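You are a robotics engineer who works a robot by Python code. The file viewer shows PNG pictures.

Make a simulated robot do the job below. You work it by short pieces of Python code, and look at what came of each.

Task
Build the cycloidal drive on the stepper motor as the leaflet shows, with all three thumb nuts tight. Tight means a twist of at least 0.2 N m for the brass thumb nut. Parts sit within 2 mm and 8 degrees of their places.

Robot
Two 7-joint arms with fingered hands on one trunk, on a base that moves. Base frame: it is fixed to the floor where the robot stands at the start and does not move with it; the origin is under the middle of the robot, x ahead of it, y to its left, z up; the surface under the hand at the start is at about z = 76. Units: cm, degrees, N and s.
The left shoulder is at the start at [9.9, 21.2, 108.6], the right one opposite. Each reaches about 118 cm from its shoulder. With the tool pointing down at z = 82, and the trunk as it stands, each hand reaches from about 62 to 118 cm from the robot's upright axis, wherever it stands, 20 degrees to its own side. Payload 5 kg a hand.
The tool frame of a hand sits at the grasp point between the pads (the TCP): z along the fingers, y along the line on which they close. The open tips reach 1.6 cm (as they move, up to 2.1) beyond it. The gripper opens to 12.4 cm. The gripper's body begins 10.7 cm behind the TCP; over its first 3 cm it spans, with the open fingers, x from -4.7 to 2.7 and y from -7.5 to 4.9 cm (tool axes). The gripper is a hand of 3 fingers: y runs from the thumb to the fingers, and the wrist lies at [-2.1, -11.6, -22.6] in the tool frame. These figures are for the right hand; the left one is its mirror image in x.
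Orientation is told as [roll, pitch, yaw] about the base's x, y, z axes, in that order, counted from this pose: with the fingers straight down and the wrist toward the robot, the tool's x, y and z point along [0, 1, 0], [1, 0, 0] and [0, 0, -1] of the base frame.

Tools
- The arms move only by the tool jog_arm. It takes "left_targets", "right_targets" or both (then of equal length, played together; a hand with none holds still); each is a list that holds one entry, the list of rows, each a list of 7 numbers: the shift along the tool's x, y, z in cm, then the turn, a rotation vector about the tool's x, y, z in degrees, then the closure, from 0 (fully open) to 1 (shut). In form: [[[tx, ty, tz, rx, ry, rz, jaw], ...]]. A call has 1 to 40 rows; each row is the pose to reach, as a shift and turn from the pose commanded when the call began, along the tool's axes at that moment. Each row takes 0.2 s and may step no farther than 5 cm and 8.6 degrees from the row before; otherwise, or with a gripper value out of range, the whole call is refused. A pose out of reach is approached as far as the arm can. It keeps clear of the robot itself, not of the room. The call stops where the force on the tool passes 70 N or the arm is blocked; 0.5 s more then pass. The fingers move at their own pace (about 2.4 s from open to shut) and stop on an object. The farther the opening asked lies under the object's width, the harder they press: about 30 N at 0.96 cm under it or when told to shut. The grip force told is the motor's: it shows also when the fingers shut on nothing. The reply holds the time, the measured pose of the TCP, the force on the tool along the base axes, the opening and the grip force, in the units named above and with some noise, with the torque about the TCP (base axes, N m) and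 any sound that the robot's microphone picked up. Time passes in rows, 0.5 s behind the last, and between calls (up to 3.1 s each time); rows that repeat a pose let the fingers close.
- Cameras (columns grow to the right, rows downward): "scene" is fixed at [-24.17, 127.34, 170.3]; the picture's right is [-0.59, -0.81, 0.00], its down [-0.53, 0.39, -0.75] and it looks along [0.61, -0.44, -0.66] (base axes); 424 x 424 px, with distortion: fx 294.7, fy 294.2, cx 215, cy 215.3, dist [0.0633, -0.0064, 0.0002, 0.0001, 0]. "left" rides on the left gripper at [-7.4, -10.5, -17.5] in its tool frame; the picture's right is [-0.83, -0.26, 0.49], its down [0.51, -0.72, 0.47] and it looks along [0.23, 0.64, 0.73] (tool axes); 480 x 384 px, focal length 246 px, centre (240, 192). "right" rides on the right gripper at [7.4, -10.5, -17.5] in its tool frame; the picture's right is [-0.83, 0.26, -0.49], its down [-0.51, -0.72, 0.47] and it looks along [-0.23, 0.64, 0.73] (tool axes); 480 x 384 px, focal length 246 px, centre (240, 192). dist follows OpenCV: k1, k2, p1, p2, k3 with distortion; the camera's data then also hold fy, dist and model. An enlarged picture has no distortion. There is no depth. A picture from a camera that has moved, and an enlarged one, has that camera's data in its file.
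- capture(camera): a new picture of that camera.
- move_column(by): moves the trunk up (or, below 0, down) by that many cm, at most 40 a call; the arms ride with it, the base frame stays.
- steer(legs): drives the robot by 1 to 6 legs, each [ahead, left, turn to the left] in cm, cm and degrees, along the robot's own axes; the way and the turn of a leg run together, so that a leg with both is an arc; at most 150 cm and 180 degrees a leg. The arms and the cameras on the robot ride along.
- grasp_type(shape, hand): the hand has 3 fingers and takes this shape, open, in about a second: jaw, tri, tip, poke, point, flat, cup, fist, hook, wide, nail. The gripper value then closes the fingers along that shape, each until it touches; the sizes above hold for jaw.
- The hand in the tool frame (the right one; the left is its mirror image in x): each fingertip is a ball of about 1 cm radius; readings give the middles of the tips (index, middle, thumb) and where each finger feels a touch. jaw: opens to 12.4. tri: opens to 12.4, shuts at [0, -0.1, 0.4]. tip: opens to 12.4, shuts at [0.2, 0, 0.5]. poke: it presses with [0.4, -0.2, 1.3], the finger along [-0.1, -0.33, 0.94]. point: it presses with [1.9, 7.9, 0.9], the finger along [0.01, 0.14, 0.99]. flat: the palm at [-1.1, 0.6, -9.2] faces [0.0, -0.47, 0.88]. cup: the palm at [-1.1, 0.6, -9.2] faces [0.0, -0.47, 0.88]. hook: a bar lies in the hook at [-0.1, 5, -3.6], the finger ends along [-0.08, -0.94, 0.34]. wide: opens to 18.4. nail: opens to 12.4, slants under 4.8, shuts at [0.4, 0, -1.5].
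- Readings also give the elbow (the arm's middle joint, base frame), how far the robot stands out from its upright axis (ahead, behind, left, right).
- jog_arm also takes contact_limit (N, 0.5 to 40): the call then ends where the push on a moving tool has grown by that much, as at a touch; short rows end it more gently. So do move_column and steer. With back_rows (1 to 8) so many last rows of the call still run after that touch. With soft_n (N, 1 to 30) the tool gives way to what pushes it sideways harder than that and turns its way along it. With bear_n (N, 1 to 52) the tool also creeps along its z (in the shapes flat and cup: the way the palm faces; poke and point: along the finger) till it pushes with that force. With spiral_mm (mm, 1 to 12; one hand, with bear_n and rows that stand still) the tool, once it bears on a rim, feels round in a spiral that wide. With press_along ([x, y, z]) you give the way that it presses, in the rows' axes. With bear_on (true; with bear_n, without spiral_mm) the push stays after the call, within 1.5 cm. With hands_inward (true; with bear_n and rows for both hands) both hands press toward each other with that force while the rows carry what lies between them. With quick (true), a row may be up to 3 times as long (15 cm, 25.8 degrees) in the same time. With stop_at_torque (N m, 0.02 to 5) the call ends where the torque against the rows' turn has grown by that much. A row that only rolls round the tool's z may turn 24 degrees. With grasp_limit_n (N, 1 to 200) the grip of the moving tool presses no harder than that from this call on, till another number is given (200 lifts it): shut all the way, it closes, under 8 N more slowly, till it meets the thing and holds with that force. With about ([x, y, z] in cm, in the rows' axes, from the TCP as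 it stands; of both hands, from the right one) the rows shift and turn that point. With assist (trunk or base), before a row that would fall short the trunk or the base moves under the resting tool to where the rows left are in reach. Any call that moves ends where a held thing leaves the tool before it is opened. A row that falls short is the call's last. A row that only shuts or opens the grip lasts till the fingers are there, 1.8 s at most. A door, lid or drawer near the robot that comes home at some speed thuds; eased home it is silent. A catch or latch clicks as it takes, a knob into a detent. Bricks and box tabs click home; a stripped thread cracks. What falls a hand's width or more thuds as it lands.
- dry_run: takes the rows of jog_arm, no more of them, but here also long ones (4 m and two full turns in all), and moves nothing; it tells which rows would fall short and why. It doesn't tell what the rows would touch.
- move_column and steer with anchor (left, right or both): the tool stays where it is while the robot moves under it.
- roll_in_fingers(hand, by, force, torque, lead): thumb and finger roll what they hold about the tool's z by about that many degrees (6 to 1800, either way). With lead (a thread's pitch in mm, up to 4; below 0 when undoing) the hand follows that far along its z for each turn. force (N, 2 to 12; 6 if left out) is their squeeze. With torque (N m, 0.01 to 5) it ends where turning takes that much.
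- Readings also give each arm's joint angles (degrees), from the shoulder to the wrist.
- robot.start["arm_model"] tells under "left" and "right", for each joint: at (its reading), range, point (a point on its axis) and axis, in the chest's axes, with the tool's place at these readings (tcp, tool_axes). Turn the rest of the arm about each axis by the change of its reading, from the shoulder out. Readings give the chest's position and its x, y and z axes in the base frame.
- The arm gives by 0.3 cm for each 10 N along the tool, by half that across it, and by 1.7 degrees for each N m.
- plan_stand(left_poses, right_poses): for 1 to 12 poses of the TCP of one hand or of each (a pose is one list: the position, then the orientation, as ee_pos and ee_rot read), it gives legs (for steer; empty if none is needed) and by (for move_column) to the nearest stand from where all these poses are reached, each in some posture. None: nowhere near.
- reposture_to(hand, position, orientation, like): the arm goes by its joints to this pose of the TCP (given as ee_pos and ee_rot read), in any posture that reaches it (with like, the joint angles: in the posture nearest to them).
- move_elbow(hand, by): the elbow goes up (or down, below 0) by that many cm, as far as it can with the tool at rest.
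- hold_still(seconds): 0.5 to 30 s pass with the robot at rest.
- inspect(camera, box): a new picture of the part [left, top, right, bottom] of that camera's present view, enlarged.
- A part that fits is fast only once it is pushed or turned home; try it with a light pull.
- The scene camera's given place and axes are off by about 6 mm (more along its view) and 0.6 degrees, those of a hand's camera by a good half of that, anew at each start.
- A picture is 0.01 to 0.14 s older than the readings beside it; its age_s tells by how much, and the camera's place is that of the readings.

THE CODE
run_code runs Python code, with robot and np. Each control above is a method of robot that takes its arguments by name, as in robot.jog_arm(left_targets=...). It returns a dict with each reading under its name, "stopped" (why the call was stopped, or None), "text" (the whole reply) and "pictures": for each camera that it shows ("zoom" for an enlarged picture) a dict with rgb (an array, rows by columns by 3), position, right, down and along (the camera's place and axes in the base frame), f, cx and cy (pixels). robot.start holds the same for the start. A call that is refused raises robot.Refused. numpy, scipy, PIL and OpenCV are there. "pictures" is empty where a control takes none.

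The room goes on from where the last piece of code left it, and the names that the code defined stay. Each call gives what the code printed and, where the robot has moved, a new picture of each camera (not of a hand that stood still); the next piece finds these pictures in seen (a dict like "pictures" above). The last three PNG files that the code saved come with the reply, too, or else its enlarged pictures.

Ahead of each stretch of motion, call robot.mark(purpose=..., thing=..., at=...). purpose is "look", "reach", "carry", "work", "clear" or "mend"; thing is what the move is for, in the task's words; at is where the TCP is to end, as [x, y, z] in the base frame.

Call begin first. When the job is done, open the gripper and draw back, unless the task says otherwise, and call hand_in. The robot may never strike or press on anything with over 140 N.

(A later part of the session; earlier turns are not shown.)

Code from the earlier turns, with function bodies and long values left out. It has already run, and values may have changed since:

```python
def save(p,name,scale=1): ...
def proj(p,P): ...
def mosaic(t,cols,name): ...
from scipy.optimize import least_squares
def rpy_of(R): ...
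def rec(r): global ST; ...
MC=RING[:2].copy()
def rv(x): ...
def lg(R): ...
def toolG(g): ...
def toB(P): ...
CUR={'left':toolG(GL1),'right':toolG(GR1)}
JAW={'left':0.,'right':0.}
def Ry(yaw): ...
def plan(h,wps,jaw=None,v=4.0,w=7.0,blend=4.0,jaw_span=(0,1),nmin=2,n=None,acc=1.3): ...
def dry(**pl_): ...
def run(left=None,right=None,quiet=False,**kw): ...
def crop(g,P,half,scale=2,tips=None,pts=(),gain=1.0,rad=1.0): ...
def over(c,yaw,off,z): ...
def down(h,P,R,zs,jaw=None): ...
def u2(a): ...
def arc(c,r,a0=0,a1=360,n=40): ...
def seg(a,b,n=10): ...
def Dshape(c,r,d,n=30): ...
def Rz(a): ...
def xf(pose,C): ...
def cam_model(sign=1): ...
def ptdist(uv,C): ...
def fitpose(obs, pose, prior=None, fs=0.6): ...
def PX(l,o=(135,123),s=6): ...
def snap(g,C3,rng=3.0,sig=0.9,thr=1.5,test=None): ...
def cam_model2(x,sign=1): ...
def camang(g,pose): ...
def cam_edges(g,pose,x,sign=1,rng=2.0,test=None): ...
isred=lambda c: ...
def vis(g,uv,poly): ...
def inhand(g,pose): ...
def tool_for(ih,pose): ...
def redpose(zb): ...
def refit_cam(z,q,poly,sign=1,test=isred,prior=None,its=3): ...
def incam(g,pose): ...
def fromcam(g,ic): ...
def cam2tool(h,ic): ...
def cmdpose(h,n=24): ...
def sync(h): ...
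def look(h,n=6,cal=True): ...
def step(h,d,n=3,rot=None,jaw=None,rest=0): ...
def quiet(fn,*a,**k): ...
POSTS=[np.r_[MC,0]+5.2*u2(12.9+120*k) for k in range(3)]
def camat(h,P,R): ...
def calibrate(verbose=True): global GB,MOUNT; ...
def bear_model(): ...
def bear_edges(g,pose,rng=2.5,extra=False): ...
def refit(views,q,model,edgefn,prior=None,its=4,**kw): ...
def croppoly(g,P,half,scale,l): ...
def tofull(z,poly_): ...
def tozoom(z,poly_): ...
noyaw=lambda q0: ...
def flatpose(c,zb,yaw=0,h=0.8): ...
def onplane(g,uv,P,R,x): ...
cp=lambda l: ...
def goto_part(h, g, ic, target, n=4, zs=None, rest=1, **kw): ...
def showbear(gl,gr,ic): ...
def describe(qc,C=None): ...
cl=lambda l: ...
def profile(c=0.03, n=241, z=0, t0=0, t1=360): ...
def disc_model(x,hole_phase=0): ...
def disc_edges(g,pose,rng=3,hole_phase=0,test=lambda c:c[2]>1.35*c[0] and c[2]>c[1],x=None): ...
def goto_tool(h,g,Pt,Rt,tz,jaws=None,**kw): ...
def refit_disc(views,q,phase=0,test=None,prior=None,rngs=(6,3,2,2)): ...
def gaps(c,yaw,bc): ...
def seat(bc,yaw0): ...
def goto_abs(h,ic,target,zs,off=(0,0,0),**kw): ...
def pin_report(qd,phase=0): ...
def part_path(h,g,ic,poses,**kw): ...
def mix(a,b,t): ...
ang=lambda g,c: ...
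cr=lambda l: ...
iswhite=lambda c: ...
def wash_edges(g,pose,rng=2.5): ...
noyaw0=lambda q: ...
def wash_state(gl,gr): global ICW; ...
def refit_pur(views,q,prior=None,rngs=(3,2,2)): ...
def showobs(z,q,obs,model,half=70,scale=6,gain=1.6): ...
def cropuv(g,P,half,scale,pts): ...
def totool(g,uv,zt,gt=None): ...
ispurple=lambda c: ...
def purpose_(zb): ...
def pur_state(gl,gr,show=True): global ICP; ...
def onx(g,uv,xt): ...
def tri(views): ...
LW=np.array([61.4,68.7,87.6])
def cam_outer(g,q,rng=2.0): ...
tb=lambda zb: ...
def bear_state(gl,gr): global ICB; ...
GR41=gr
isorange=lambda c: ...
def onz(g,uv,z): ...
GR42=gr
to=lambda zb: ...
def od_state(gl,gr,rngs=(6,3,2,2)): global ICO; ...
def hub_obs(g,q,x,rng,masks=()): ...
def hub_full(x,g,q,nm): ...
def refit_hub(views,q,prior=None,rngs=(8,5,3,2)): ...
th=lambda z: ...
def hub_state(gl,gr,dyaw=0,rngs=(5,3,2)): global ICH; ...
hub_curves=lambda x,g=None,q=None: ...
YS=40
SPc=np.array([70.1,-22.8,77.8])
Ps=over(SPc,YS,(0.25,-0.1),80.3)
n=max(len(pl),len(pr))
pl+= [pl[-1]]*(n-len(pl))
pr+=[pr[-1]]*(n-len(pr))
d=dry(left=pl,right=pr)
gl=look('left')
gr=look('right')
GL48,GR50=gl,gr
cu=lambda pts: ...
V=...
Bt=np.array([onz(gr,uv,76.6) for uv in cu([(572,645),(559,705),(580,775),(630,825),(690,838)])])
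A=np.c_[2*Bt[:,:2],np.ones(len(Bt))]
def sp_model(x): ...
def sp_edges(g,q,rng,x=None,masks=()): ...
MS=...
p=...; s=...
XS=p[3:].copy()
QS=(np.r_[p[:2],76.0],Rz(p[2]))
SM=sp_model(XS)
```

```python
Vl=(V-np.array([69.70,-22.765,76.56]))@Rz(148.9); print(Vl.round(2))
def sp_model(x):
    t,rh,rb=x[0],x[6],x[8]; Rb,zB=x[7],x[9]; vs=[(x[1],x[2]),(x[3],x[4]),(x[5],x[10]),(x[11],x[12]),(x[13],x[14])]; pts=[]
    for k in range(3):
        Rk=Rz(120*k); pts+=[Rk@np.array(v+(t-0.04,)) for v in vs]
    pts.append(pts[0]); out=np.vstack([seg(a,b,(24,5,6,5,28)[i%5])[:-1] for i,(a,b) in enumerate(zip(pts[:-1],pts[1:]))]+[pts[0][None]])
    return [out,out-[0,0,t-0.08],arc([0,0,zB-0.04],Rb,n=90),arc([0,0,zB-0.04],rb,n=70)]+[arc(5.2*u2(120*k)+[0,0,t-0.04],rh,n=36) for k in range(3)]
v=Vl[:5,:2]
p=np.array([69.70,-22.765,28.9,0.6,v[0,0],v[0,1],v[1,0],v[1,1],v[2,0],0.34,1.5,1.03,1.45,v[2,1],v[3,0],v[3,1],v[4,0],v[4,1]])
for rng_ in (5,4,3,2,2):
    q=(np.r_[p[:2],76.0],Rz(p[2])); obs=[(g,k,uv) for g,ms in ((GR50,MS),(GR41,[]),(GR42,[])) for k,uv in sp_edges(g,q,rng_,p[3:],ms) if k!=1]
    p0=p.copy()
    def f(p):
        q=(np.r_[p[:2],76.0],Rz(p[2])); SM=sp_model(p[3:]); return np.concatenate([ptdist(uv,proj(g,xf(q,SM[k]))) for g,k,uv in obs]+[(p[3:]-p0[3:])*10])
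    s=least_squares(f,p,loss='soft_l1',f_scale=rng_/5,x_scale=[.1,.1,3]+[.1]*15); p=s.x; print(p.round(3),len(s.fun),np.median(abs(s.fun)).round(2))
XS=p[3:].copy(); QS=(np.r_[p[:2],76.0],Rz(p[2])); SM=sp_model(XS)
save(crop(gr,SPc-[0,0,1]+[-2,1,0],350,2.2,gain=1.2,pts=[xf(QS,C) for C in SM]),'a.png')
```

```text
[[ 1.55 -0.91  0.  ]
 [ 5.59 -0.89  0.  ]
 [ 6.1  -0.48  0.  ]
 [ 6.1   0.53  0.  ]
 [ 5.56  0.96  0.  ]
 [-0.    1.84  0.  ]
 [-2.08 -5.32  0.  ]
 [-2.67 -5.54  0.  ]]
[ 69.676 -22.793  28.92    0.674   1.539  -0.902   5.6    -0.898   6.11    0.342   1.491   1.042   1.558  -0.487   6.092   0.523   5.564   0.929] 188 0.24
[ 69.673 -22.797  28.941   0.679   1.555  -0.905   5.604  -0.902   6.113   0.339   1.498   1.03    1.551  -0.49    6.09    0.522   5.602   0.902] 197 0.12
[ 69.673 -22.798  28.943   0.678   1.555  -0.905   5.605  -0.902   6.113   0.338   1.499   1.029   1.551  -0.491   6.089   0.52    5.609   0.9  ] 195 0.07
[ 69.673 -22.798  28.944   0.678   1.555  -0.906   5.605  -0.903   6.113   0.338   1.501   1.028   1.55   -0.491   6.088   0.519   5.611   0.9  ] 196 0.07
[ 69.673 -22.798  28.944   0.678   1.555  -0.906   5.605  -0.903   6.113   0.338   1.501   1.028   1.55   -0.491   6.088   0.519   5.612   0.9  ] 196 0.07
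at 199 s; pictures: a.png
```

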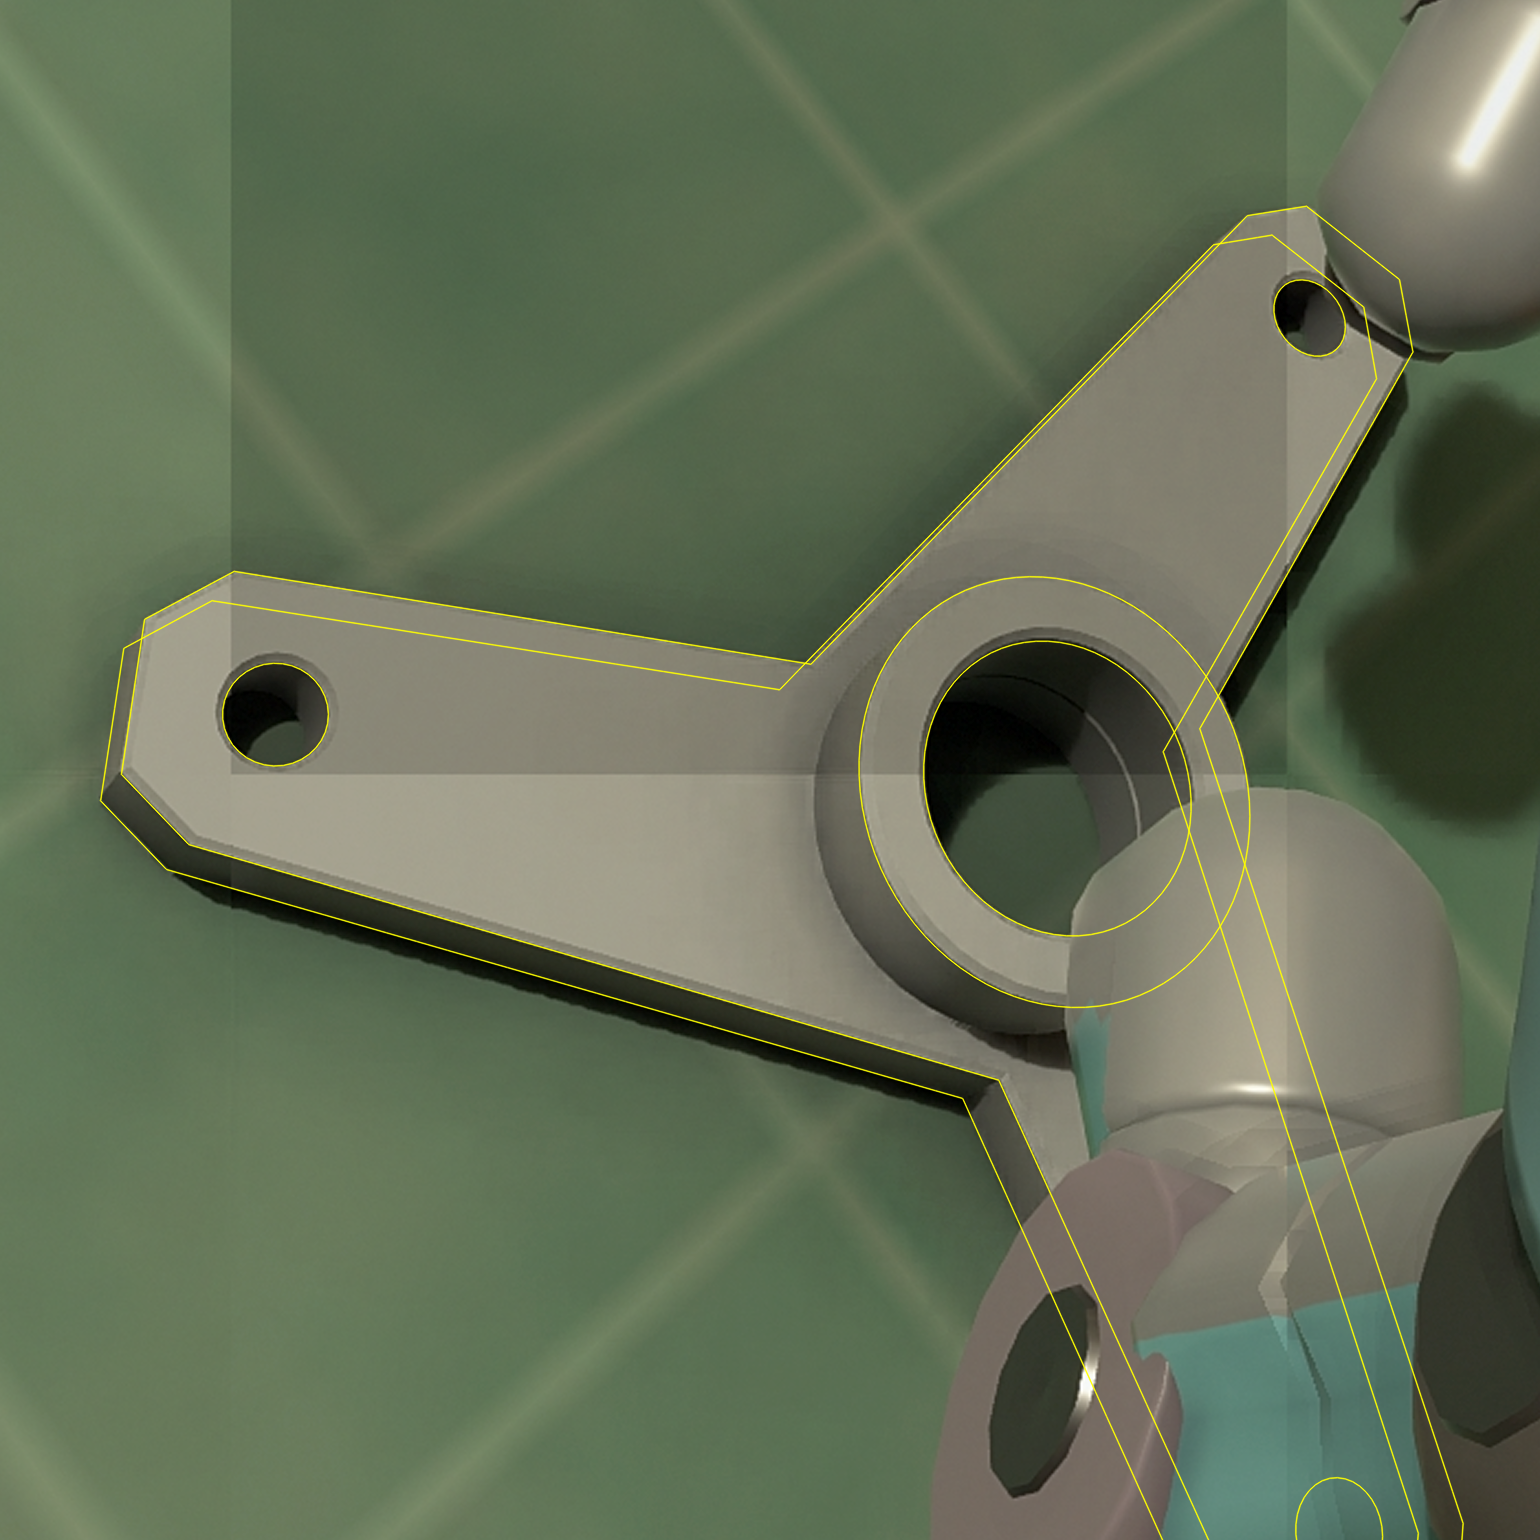

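```python
Pt=over(QS[0],YS,(0.25,-0.12),76.85)
robot.mark(purpose='reach',thing='grey spider',at=list(toB(Pt)))
Pn,Rn=toolG(gr); P,R=CUR['right']; d=Pt-Pn; d[:2]-=0.5*(P-Pn)[:2]*0  ; w=lg(Ry(YS)@Rn.T)
ps=[(P+d*[a,a,b],rv(w*a)@R,JAW['right']) for a,b in ((0.45,0.15),(0.9,0.42),(1,0.7),(1,0.9),(1,1),(1,1))]
r=run(right=ps,contact_limit=4)
gr=look('right'); GR51=gr
Pn,Rn=toolG(gr); print('boss top in tool',Rn.T@(QS[0]+[0,0,1.58]-Pn))
save(crop(gr,QS[0]+[-1,1,1],500,1.5,gain=1.2,pts=[xf(QS,C) for C in SM[:1]+SM[2:]]),'a.png')
```

```text
t 200.3 stopped: None
right [70.13, -22.51, 76.88] [0.0, 0.0, 40.3] F [-0.1, 0.3, -0.1] T [-0.03, -0.02, -0.03] w 3.42 g 0.1 [[0.39, 2.65, -1.35], [-1.21, -0.33, -5.73], [0.33, -2.84, -1.61]]
{"right joints allow a turn about the tool's z of": [190.0, -140.0]}
grid n 268 sd [0.001 0.001 0.001]
right tool in G [ 70.023 -22.925  76.89 ] [ 0.025  0.054 40.139] | real-commanded [-0.065 -0.017 -0.089] [-0.071  0.166  0.302]
boss top in tool [ 0.323 -0.186 -0.69 ]
at 200 s; pictures: scene, right, a.png
```

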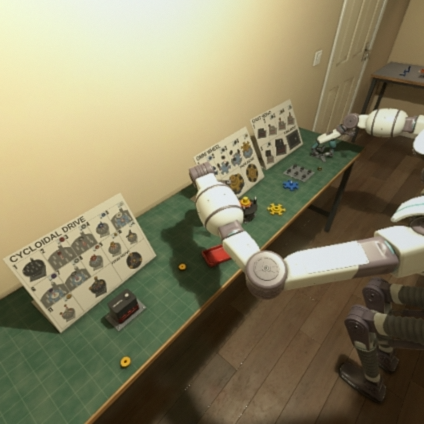

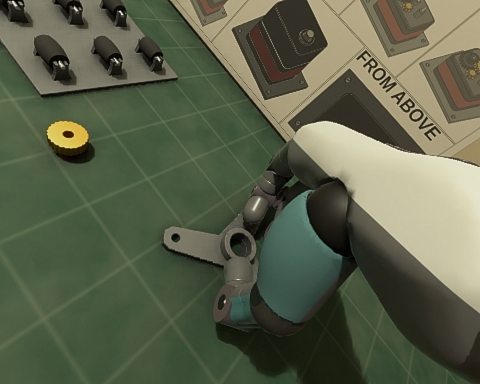

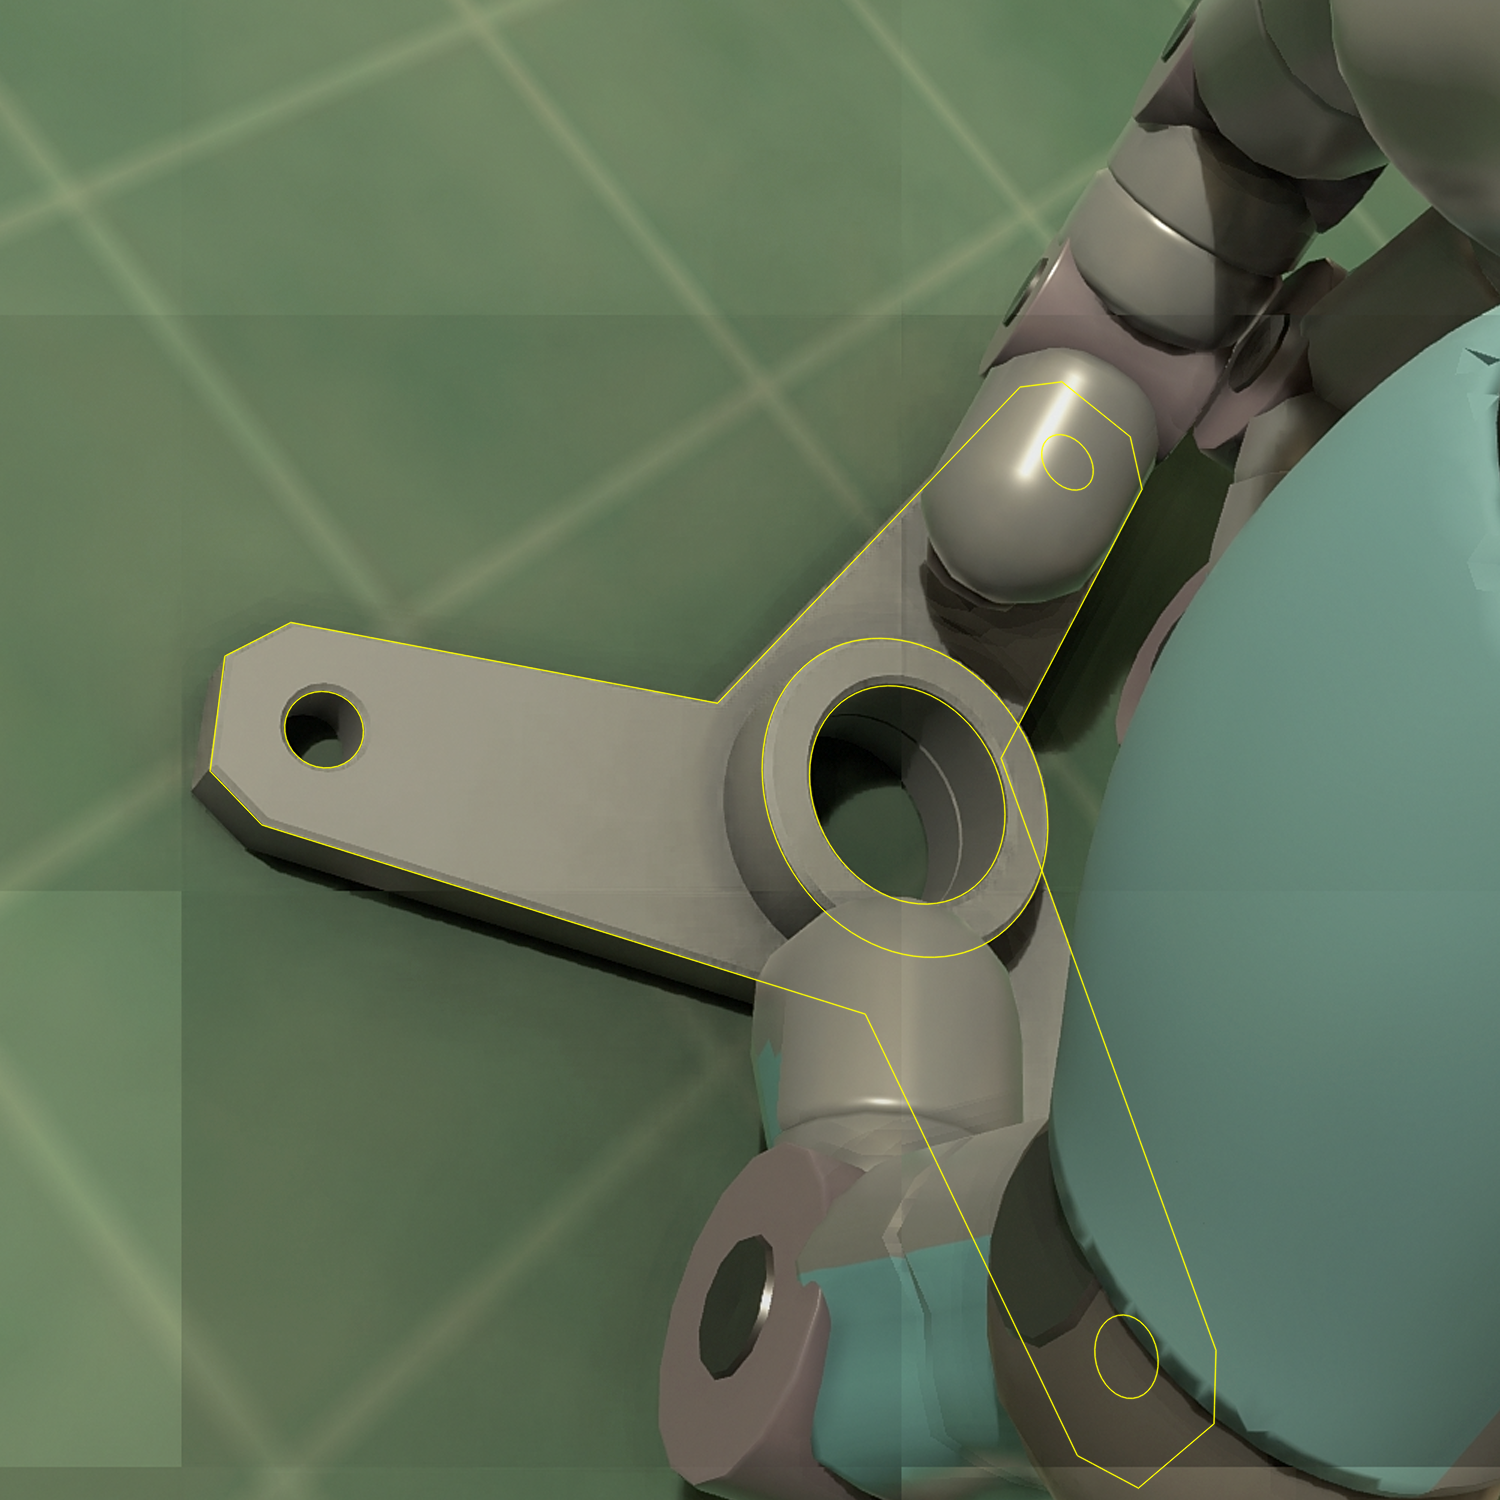

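```python
P,R=CUR['right']; P2=P+[0,0,-0.17]+R[:,0]*0.03-R[:,1]*0.03
r=run(right=[(P2,R,c) for c in (0.72,0.755,0.79,0.825,0.87,0.87)],grasp_limit_n=7)
gr=look('right'); GR52=gr
cu=lambda pts:cropuv(GR51,QS[0]+[-1,1,1],500,1.5,pts)
MS=[cu([(1500,0),(1100,0),(900,480),(880,600),(900,680),(1000,700),(1100,690),(1090,800),(1040,900),(960,850),(880,835),(800,880),(740,960),(735,1100),(640,1400),(650,1500),(1500,1500)])]
def refit_sp(views,q,prior=None,rngs=(8,5,3,2)):
    import io,contextlib
    for rng_ in rngs:
        obs=[(g,SM[k],uv) for g,ms in views for k,uv in sp_edges(g,q,rng_,None,ms)]
        with contextlib.redirect_stdout(io.StringIO()) as b: q=fitpose(obs,q,prior,fs=rng_/6)
    print(sum(len(o[2]) for o in obs),b.getvalue().strip()); return q,obs
qs,obs=refit_sp([(gr,MS)],QS,lambda q:np.r_[(q[0][2]-76)*10],(10,7,4,3,2)); ICS=incam(gr,qs); print(cam2tool('right',ICS)[0])
save(crop(gr,QS[0]+[-1,1,1],500,1.5,gain=1.2,pts=[xf(qs,C) for C in SM[:1]+SM[2:]]),'a.png')
```

```text
t 202.8 stopped: None
right [70.14, -22.5, 76.87] [0.0, 0.0, 40.2] F [0.4, -0.2, 2.0] T [0.04, 0.02, -0.04] w 2.12 g 7.3 [[0.54, 2.02, -1.3], [-1.33, -0.48, -6.89], [0.25, -2.26, -1.55]]
{'left_mean force': [0.1, -0.01, -0.05], 'right_mean force': [0.02, -0.19, 0.22], 'right_touch': [[0.02, 1.36, -0.56], None, [0.26, -1.58, -0.71]], "right joints allow a turn about the tool's z of": [190.0, -140.0]}
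grid n 272 sd [0.001 0.    0.001]
right tool in G [ 70.029 -22.908  76.875] [ 0.005  0.    40.082] | real-commanded [ 0.001 -0.014  0.013] [0.012 0.095 0.241]
113 pose [ 69.724 -22.694  76.008] rpy [-0.3 -0.  28.2] axis [-0.003  0.004  1.   ] sd px 0.18 +- [0.003 0.002 0.003] [0.1 0.1 0. ]
[ 0.36  -0.096  0.867]
at 203 s; pictures: scene, right, a.png
```

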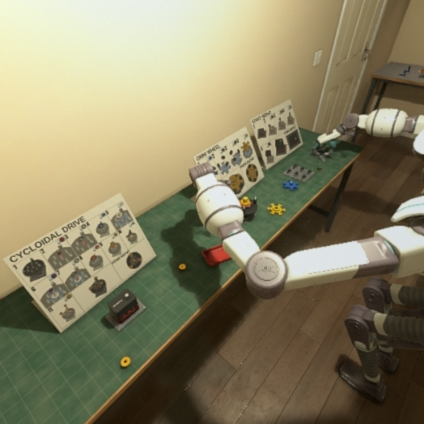

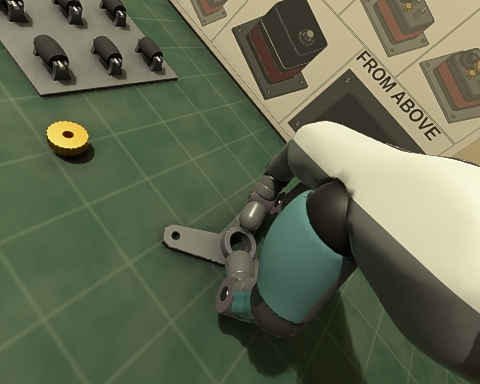

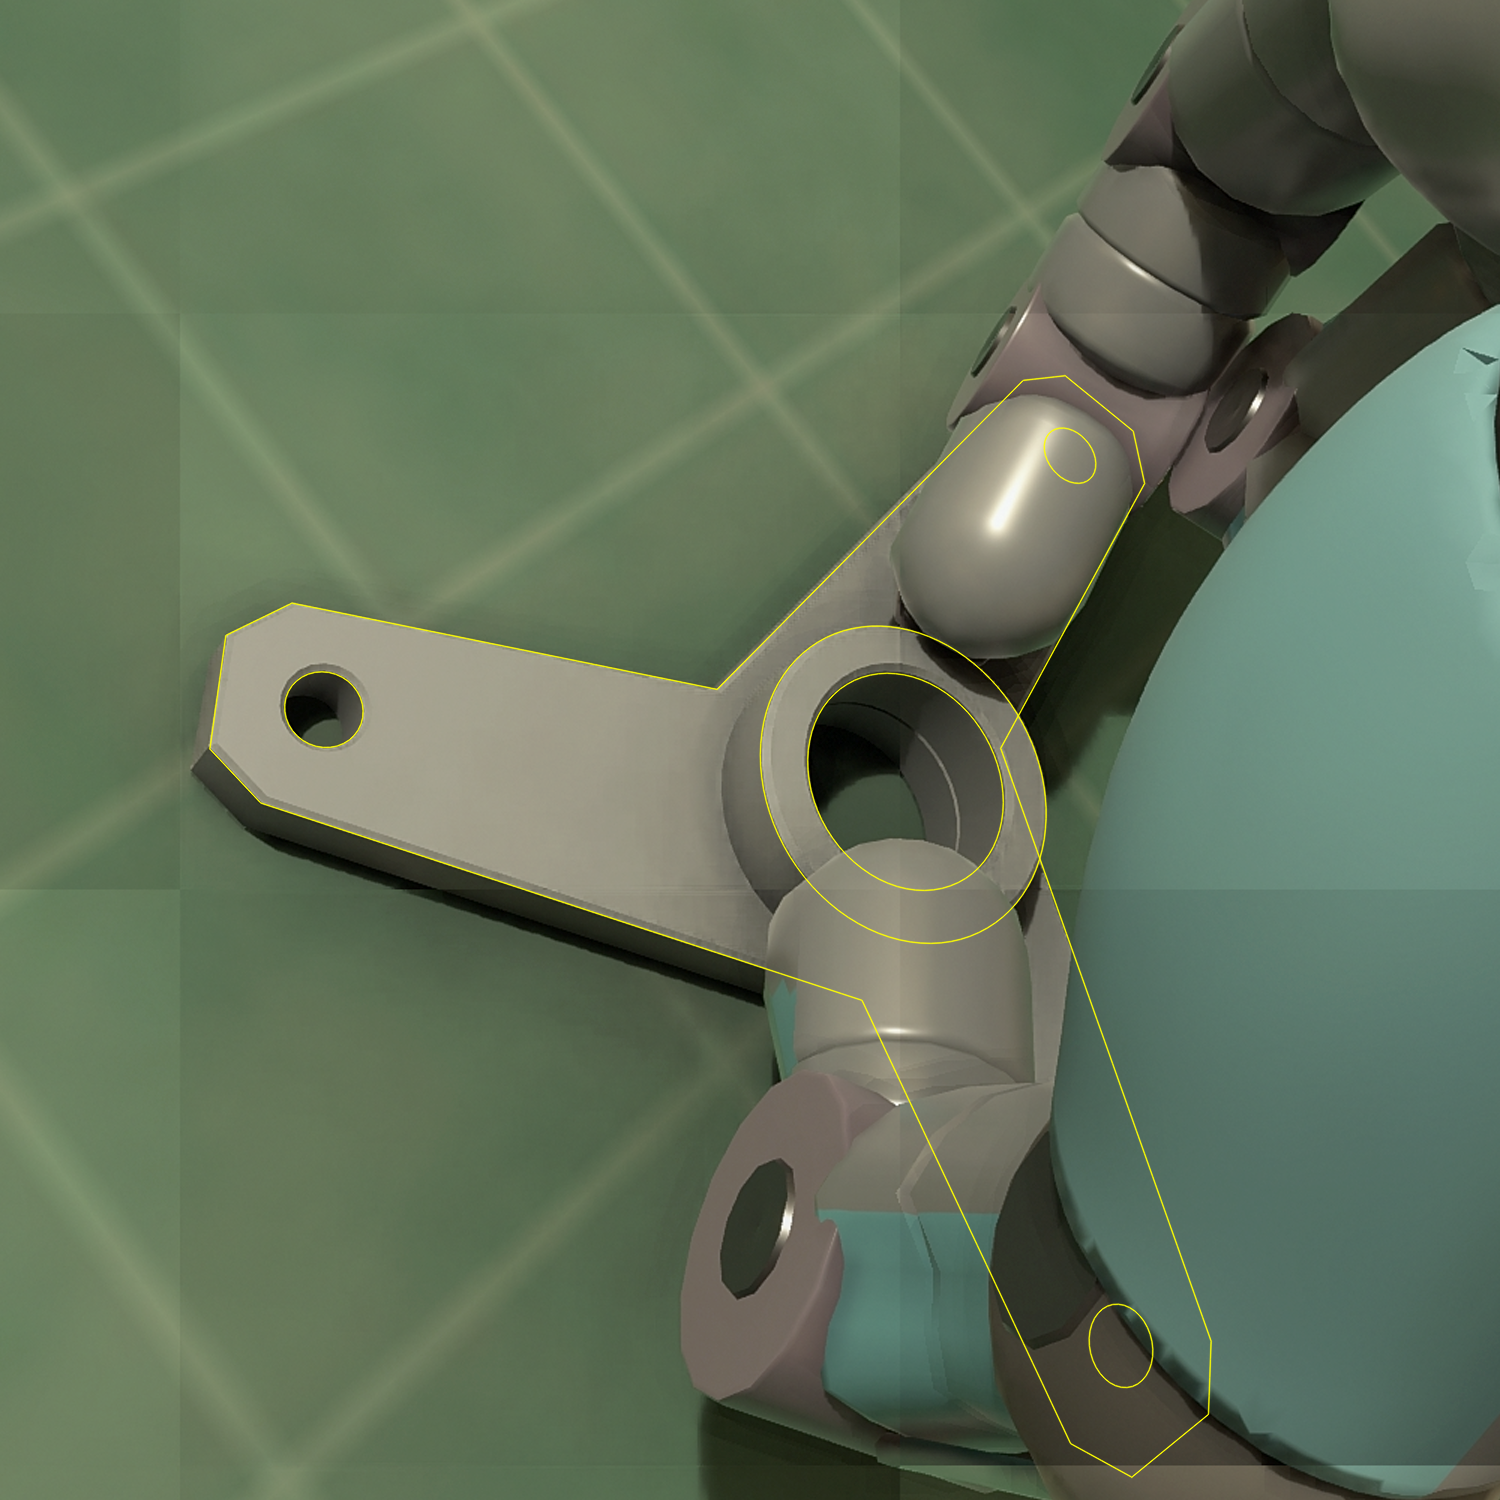

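```python
robot.mark(purpose='carry',thing='grey spider',at=list(toB(np.r_[MC[:2],85.9])))
P,R=CUR['right']
r=run(right=down('right',P,R,P[2]+np.array([0.1,0.25,0.45,0.7,0.85,0.85,0.85])))
gr=look('right'); GR53=gr
qs,obs=refit_sp([(gr,MS)],fromcam(gr,ICS),None,(14,10,7,4,3,2)); ICS=incam(gr,qs); print(cam2tool('right',ICS)[0],cam2tool('right',ICS)[1][:,2])
save(crop(gr,qs[0]+[-1,1,1],500,1.5,gain=1.2,pts=[xf(qs,C) for C in SM[:1]+SM[2:]]),'a.png')
```

```text
t 204.3 stopped: None
right [70.17, -22.61, 77.68] [0.0, 0.0, 40.2] F [0.4, 0.5, 0.2] T [-0.03, 0.0, 0.01] w 2.13 g 6.9 [[0.54, 2.02, -1.3], [-1.26, -0.31, -7.03], [0.25, -2.26, -1.55]]
{'left_mean force': [0.16, -0.1, 0.32], 'right_mean force': [-0.24, 0.11, -0.13], 'right_touch': [[0.05, 1.33, -0.67], None, [0.22, -1.58, -0.6]], "right joints allow a turn about the tool's z of": [190.0, -140.0]}
grid n 283 sd [0.001 0.    0.001]
right tool in G [ 70.024 -22.914  77.653] [ 0.004  0.024 40.109] | real-commanded [-0.001  0.017 -0.055] [-0.027  0.124  0.291]
105 pose [ 70.578 -22.706  75.778] rpy [-8.8 -1.2 26. ] axis [-0.086  0.128  0.988] sd px 0.60 +- [0.02  0.007 0.024] [0.3 0.3 0.1]
[-0.198  0.557  1.874] [ 0.153  0.016 -0.988]
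at 204 s; pictures: scene, right, a.png
```

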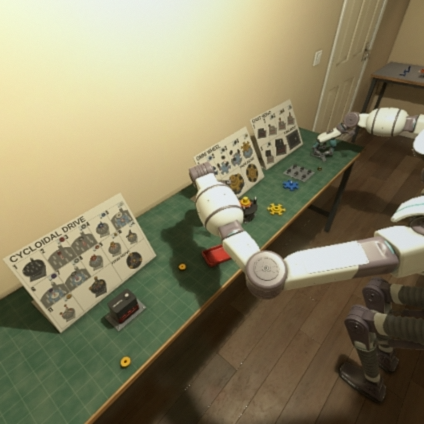

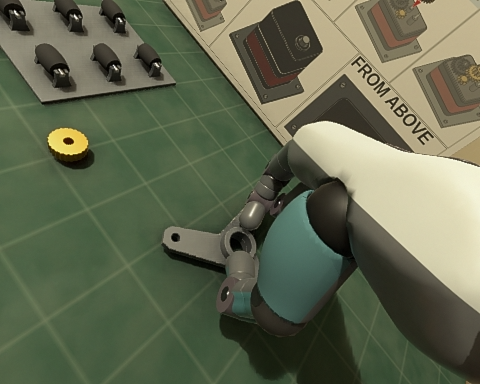

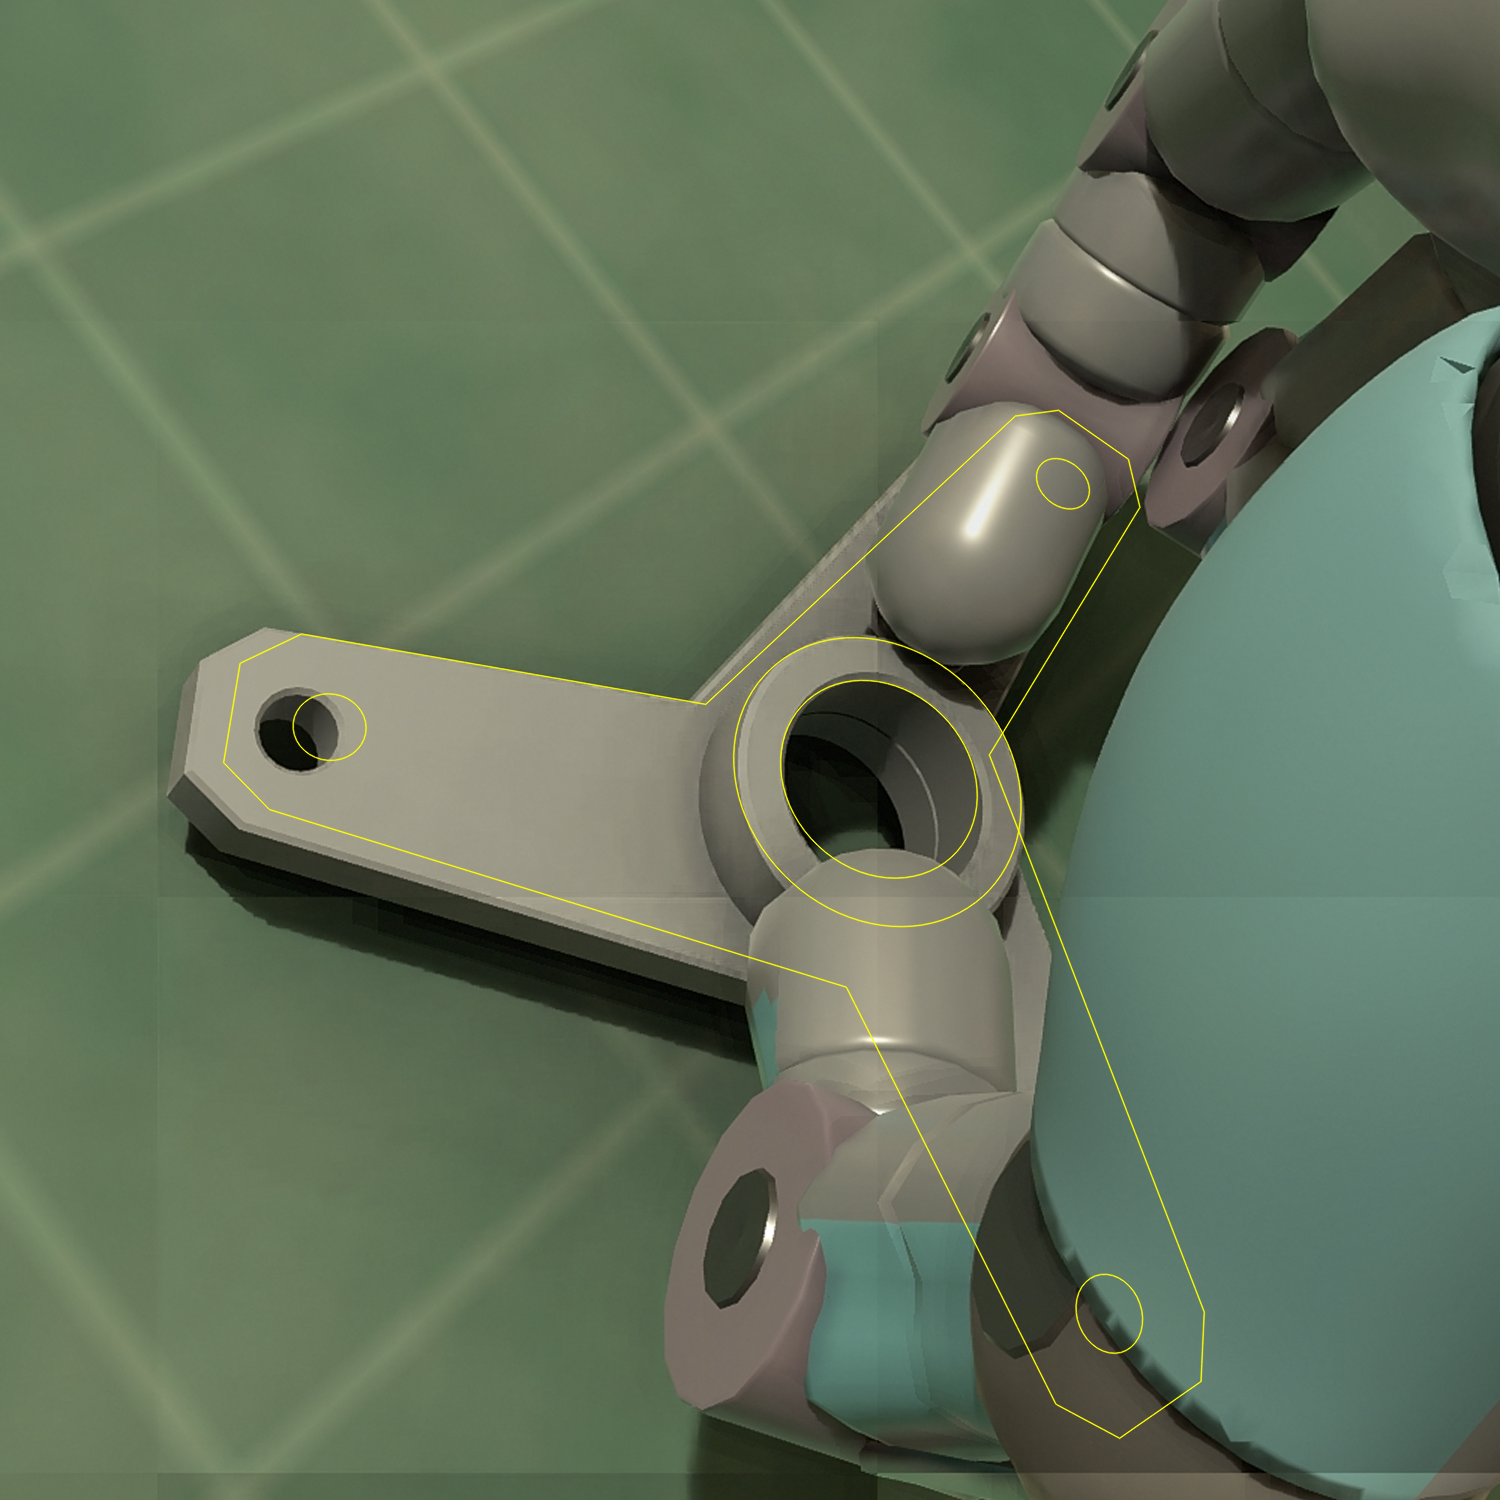

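```python
q52,_=refit_sp([(GR52,MS)],(np.array([69.724,-22.694,76.008]),Rz(28.2)),lambda q:np.r_[(q[0][2]-76)*10],(3,2)); ICS0=incam(GR52,q52)
_se=sp_edges
sp_edges=lambda g,q,rng,x=None,masks=():[o for o in _se(g,q,rng,x,masks) if o[0]!=1]
q0=fromcam(gr,ICS0)
qs,obs=refit_sp([(gr,MS)],q0,lambda q:(xf(q,np.array([0,0,1.45]))-xf(q0,np.array([0,0,1.45])))*20,(8,6,4,3,2))
qs,obs=refit_sp([(gr,MS)],qs,None,(3,2)); ICS=incam(gr,qs); print(cam2tool('right',ICS)[0],cam2tool('right',ICS)[1][:,2])
save(crop(gr,qs[0]+[-1,1,1],500,1.5,gain=1.2,pts=[xf(qs,C) for C in SM[:1]+SM[2:]]),'a.png')
```

```text
113 pose [ 69.724 -22.694  76.008] rpy [-0.3 -0.  28.2] axis [-0.002  0.004  1.   ] sd px 0.19 +- [0.003 0.002 0.004] [0.1 0.1 0. ]
83 pose [ 69.731 -22.723  76.773] rpy [-1.1 -0.1 29.3] axis [-0.012  0.016  1.   ] sd px 0.13 +- [0.004 0.002 0.004] [0.1 0.1 0. ]
82 pose [ 69.732 -22.724  76.773] rpy [-1.2 -0.2 29.3] axis [-0.012  0.016  1.   ] sd px 0.13 +- [0.005 0.002 0.005] [0.1 0.1 0. ]
[ 0.334 -0.101  0.88 ] [ 0.02   0.001 -1.   ]
at 204 s; pictures: a.png
```

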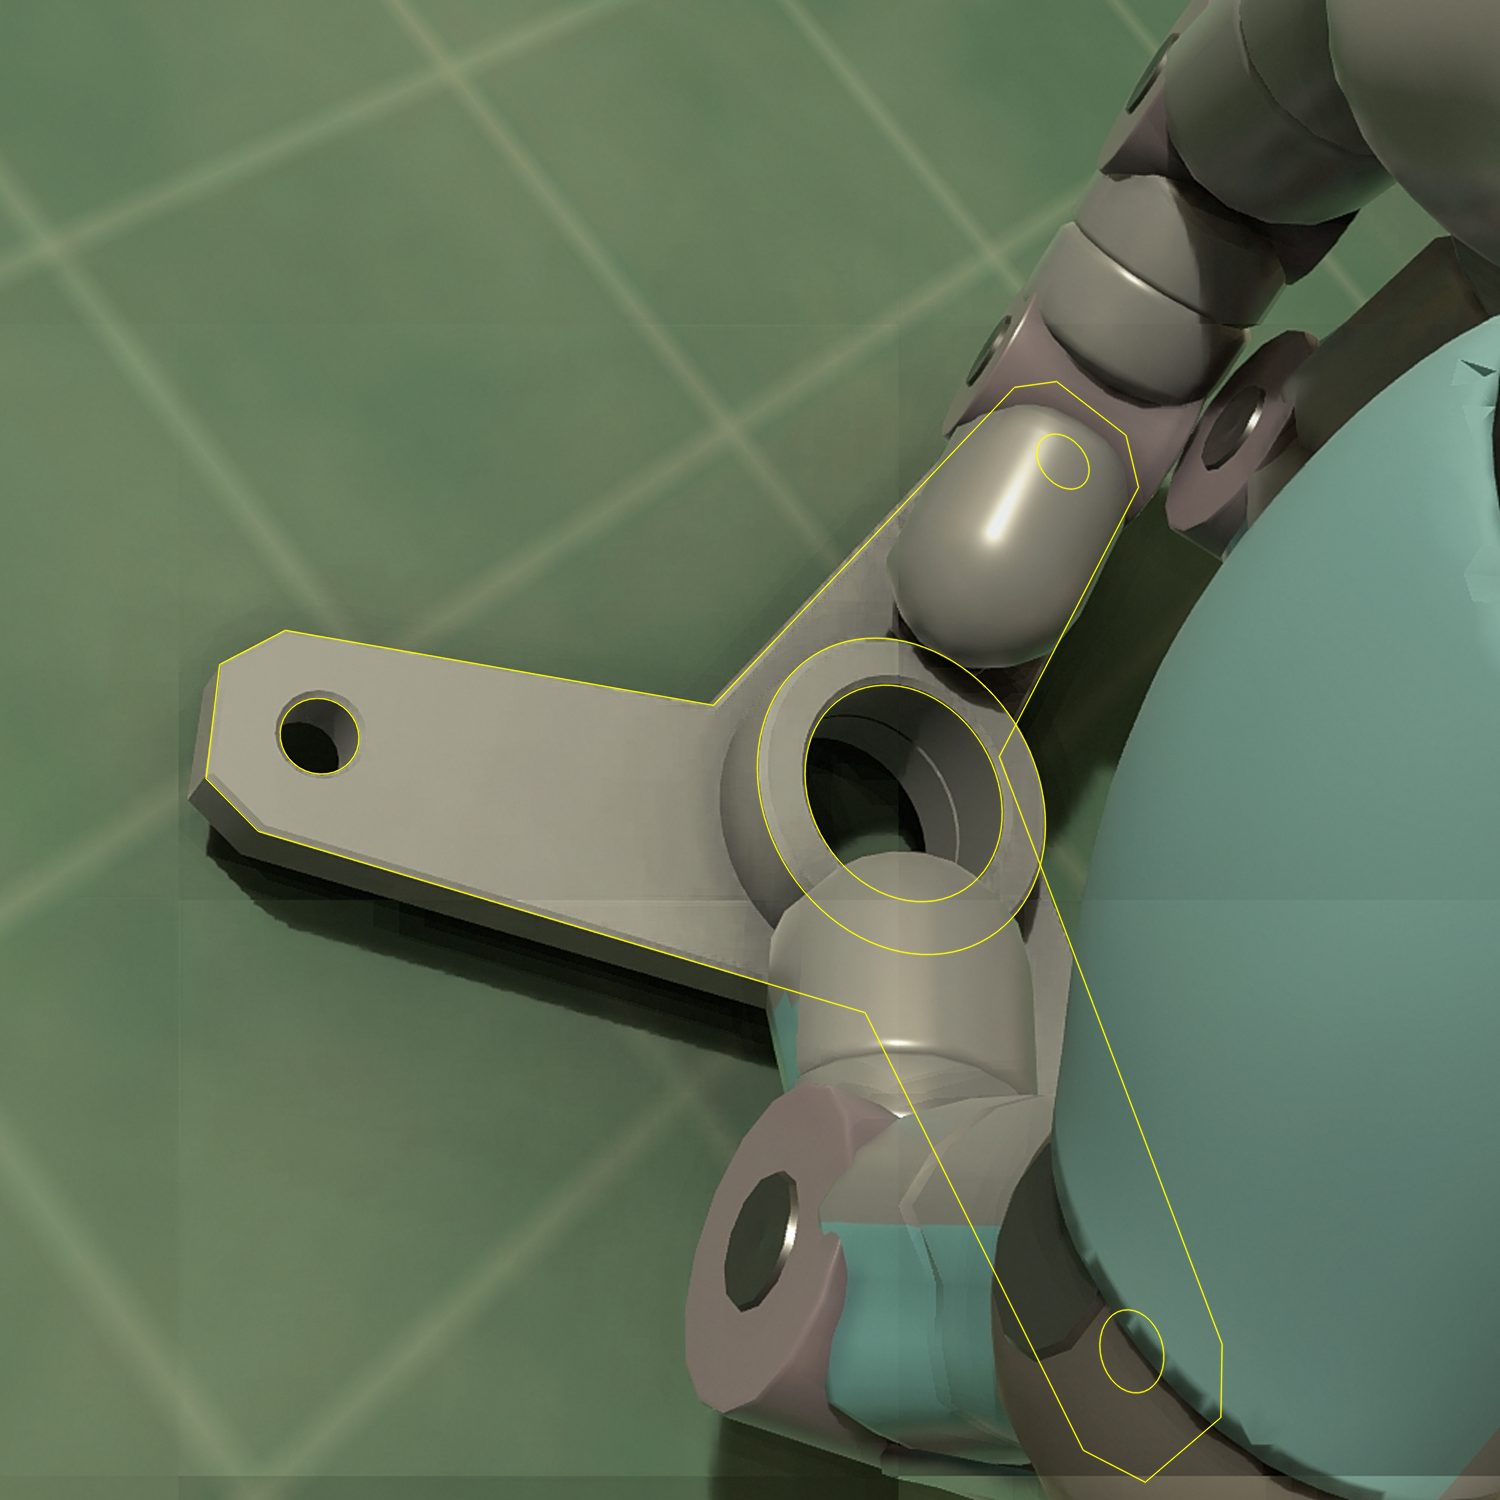

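```python
r=rec(robot.hold_still(seconds=2.0)); print(r['right_touch'],r['right_width'],r['right_gripper_force'])
gr=look('right'); q0=fromcam(gr,ICS)
qs,obs=refit_sp([(gr,MS)],q0,lambda q:(xf(q,np.array([0,0,1.45]))-xf(q0,np.array([0,0,1.45])))*20,(8,6,4,3,2))
qs,obs=refit_sp([(gr,MS)],qs,None,(3,2)); ICS=incam(gr,qs); print(cam2tool('right',ICS)[0],cam2tool('right',ICS)[1][:,2])
save(crop(gr,qs[0]+[-1,1,1],500,1.0,gain=1.2,pts=[xf(qs,C) for C in SM[:1]+SM[2:]]),'a.png')
```

```text
[[0.0, 1.3, -0.6], None, [0.25, -1.58, -0.57]] 2.13 6.9
grid n 282 sd [0.001 0.    0.001]
right tool in G [ 70.023 -22.908  77.65 ] [ 0.009  0.031 40.119] | real-commanded [ 0.001  0.019 -0.048] [-0.065  0.09   0.294]
83 pose [ 69.73  -22.716  76.769] rpy [-1.1 -0.2 29.3] axis [-0.012  0.016  1.   ] sd px 0.14 +- [0.004 0.002 0.004] [0.1 0.1 0. ]
82 pose [ 69.73  -22.717  76.77 ] rpy [-1.2 -0.2 29.3] axis [-0.012  0.016  1.   ] sd px 0.14 +- [0.004 0.002 0.005] [0.1 0.1 0. ]
[ 0.335 -0.101  0.881] [ 0.02   0.001 -1.   ]
at 206 s; pictures: scene, a.png
```

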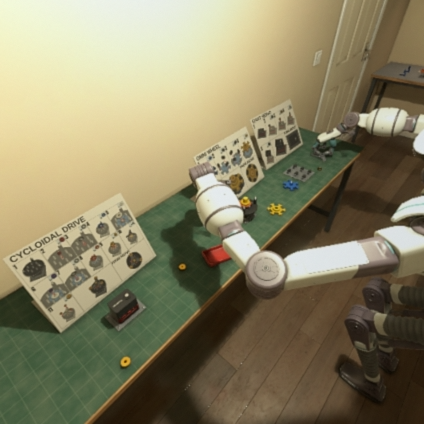

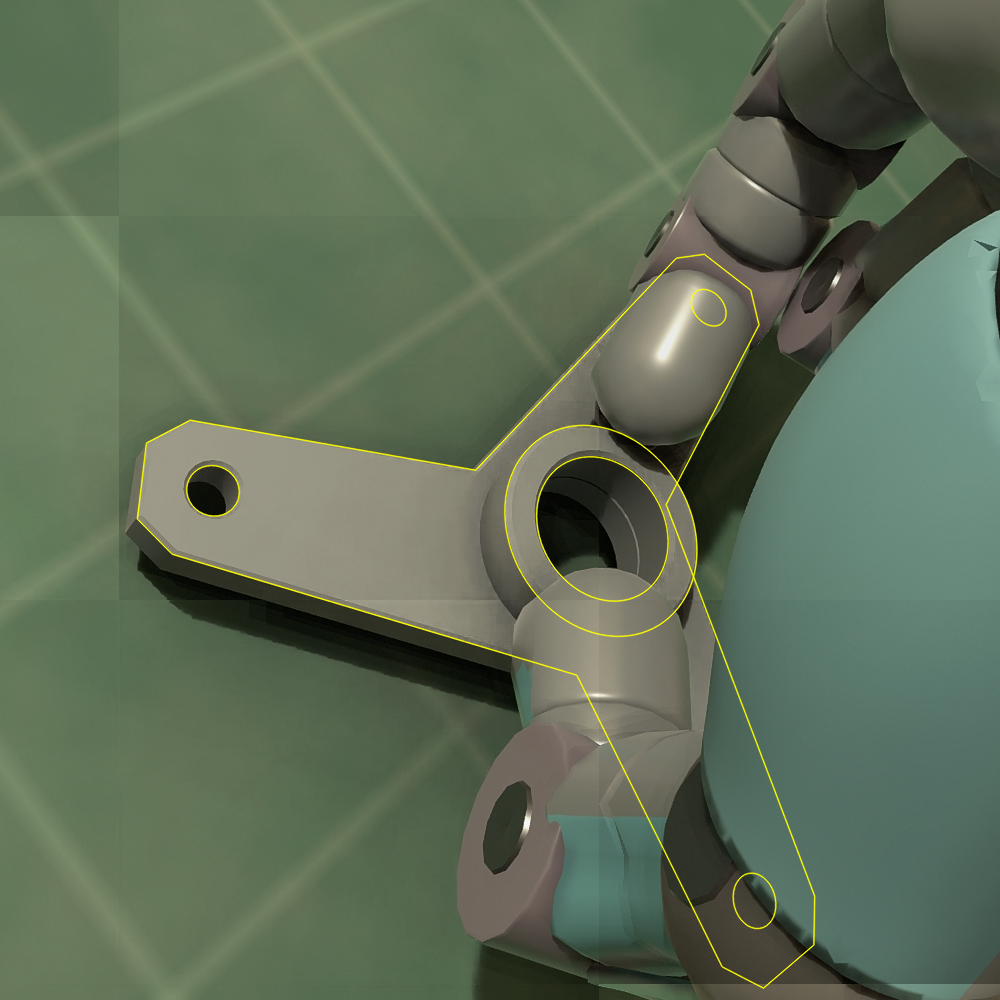

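```python
PP=np.array([p_[:2] for p_ in POSTS]); SC=PP.mean(0); an=np.degrees(np.arctan2(*(PP-SC)[:,::-1].T)); SY=np.mean((an-12.9+60)%120-60)+12.9; print(PP,SC,SY,np.linalg.norm(PP-SC,axis=1))
ts=lambda z:(np.r_[SC,z],Rz(SY))
Pt,Rt=tool_for(cam2tool('right',ICS),ts(87.4)); print(Pt,rpy_of(Rt))
P,R=CUR['right']
ps=plan('right',[(np.r_[P[:2]+[-0.6,2.5],83.5],40),([59.0,33,90.0],Rt),(np.r_[Pt[:2],90.0],Rt),(Pt+[0,0,0.5],Rt)],v=3.6,blend=[3.5,6,1.2],acc=0.7)
ps+=down('right',Pt,Rt,Pt[2]+np.array([0.25,0.06,0,0]))
for p_ in ps: print(p_[0].round(1),end=' ')
d=dry(right=ps); assert 'every row' in d['text']
r=run(right=ps)
gl=look('left'); gr=look('right'); GL49,GR54=gl,gr
qs=fromcam(gr,ICS)
mosaic([crop(gl,qs[0],560,0.75,gain=1.2,pts=[xf(qs,C) for C in SM[:1]+SM[2:]]),crop(gr,qs[0]+[-1,1,1],420,1,gain=1.2,pts=[xf(qs,C) for C in SM[:1]+SM[2:]])],2,'a.png')
```

```text
[[60.409 53.172]
 [51.8   55.82 ]
 [53.811 47.041]] [55.34  52.011] 12.899999999999995 [5.2 5.2 5.2]
[55.573 51.728 88.274] [ 1.168 -0.036 23.708]
[ 70.  -22.7  78.1] [ 69.9 -22.3  79.2] [ 69.7 -21.6  80.9] [ 69.4 -20.   82.8] [ 68.8 -17.1  83.9] [ 68.1 -13.7  84.3] [ 67.4 -10.3  84.7] [66.8 -6.9 85.1] [66.1 -3.5 85.6] [65.5 -0.1 86. ] [64.8  3.3 86.4] [64.1  6.7 86.8] [63.5 10.1 87.2] [62.8 13.5 87.6] [62.1 16.9 88. ] [61.5 20.3 88.5] [60.8 23.7 88.9] [60.1 27.1 89.3] [59.5 30.5 89.6] [58.8 34.  89.9] [58.2 37.4 90. ] [57.6 40.8 90. ] [56.9 44.3 90. ] [56.4 47.3 90. ] [56.  49.6 90. ] [55.7 51.3 89.9] [55.6 51.7 89.1] [55.6 51.7 88.8] [55.6 51.7 88.5] [55.6 51.7 88.3] [55.6 51.7 88.3] [55.6 51.7 88.3] dry {'right': 32} ['every row is in reach', 'right fingertips at the last pose, as now bent (base frame): [[57.2, 53.3, 89.6], [55.8, 50.6, 95.1], [53.3, 51.4, 89.8]]']
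t 212.8 stopped: None
right [55.47, 52.18, 88.19] [1.0, -0.1, 24.1] F [-0.5, 0.2, -0.6] T [0.04, 0.0, -0.02] w 2.13 g 7.1 [[0.54, 2.02, -1.3], [-1.24, -0.26, -7.15], [0.25, -2.26, -1.55]]
{'right_touch': [[0.11, 1.42, -0.61], None, [0.15, -1.62, -0.62]], "right joints allow a turn about the tool's z of": [130.0, -210.0]}
grid n 324 sd [0.001 0.001 0.001]
left tool in G [61.492 68.618 87.874] [  0.056  -0.035 -34.893] | real-commanded [ 0.085 -0.102 -0.049] [-0.004 -0.018  0.124]
grid n 571 sd [0. 0. 0.]
right tool in G [55.437 51.755 88.163] [ 1.045 -0.114 23.958] | real-commanded [-0.141  0.009 -0.037] [-0.082 -0.17   0.263]
at 213 s; pictures: scene, right, a.png
```

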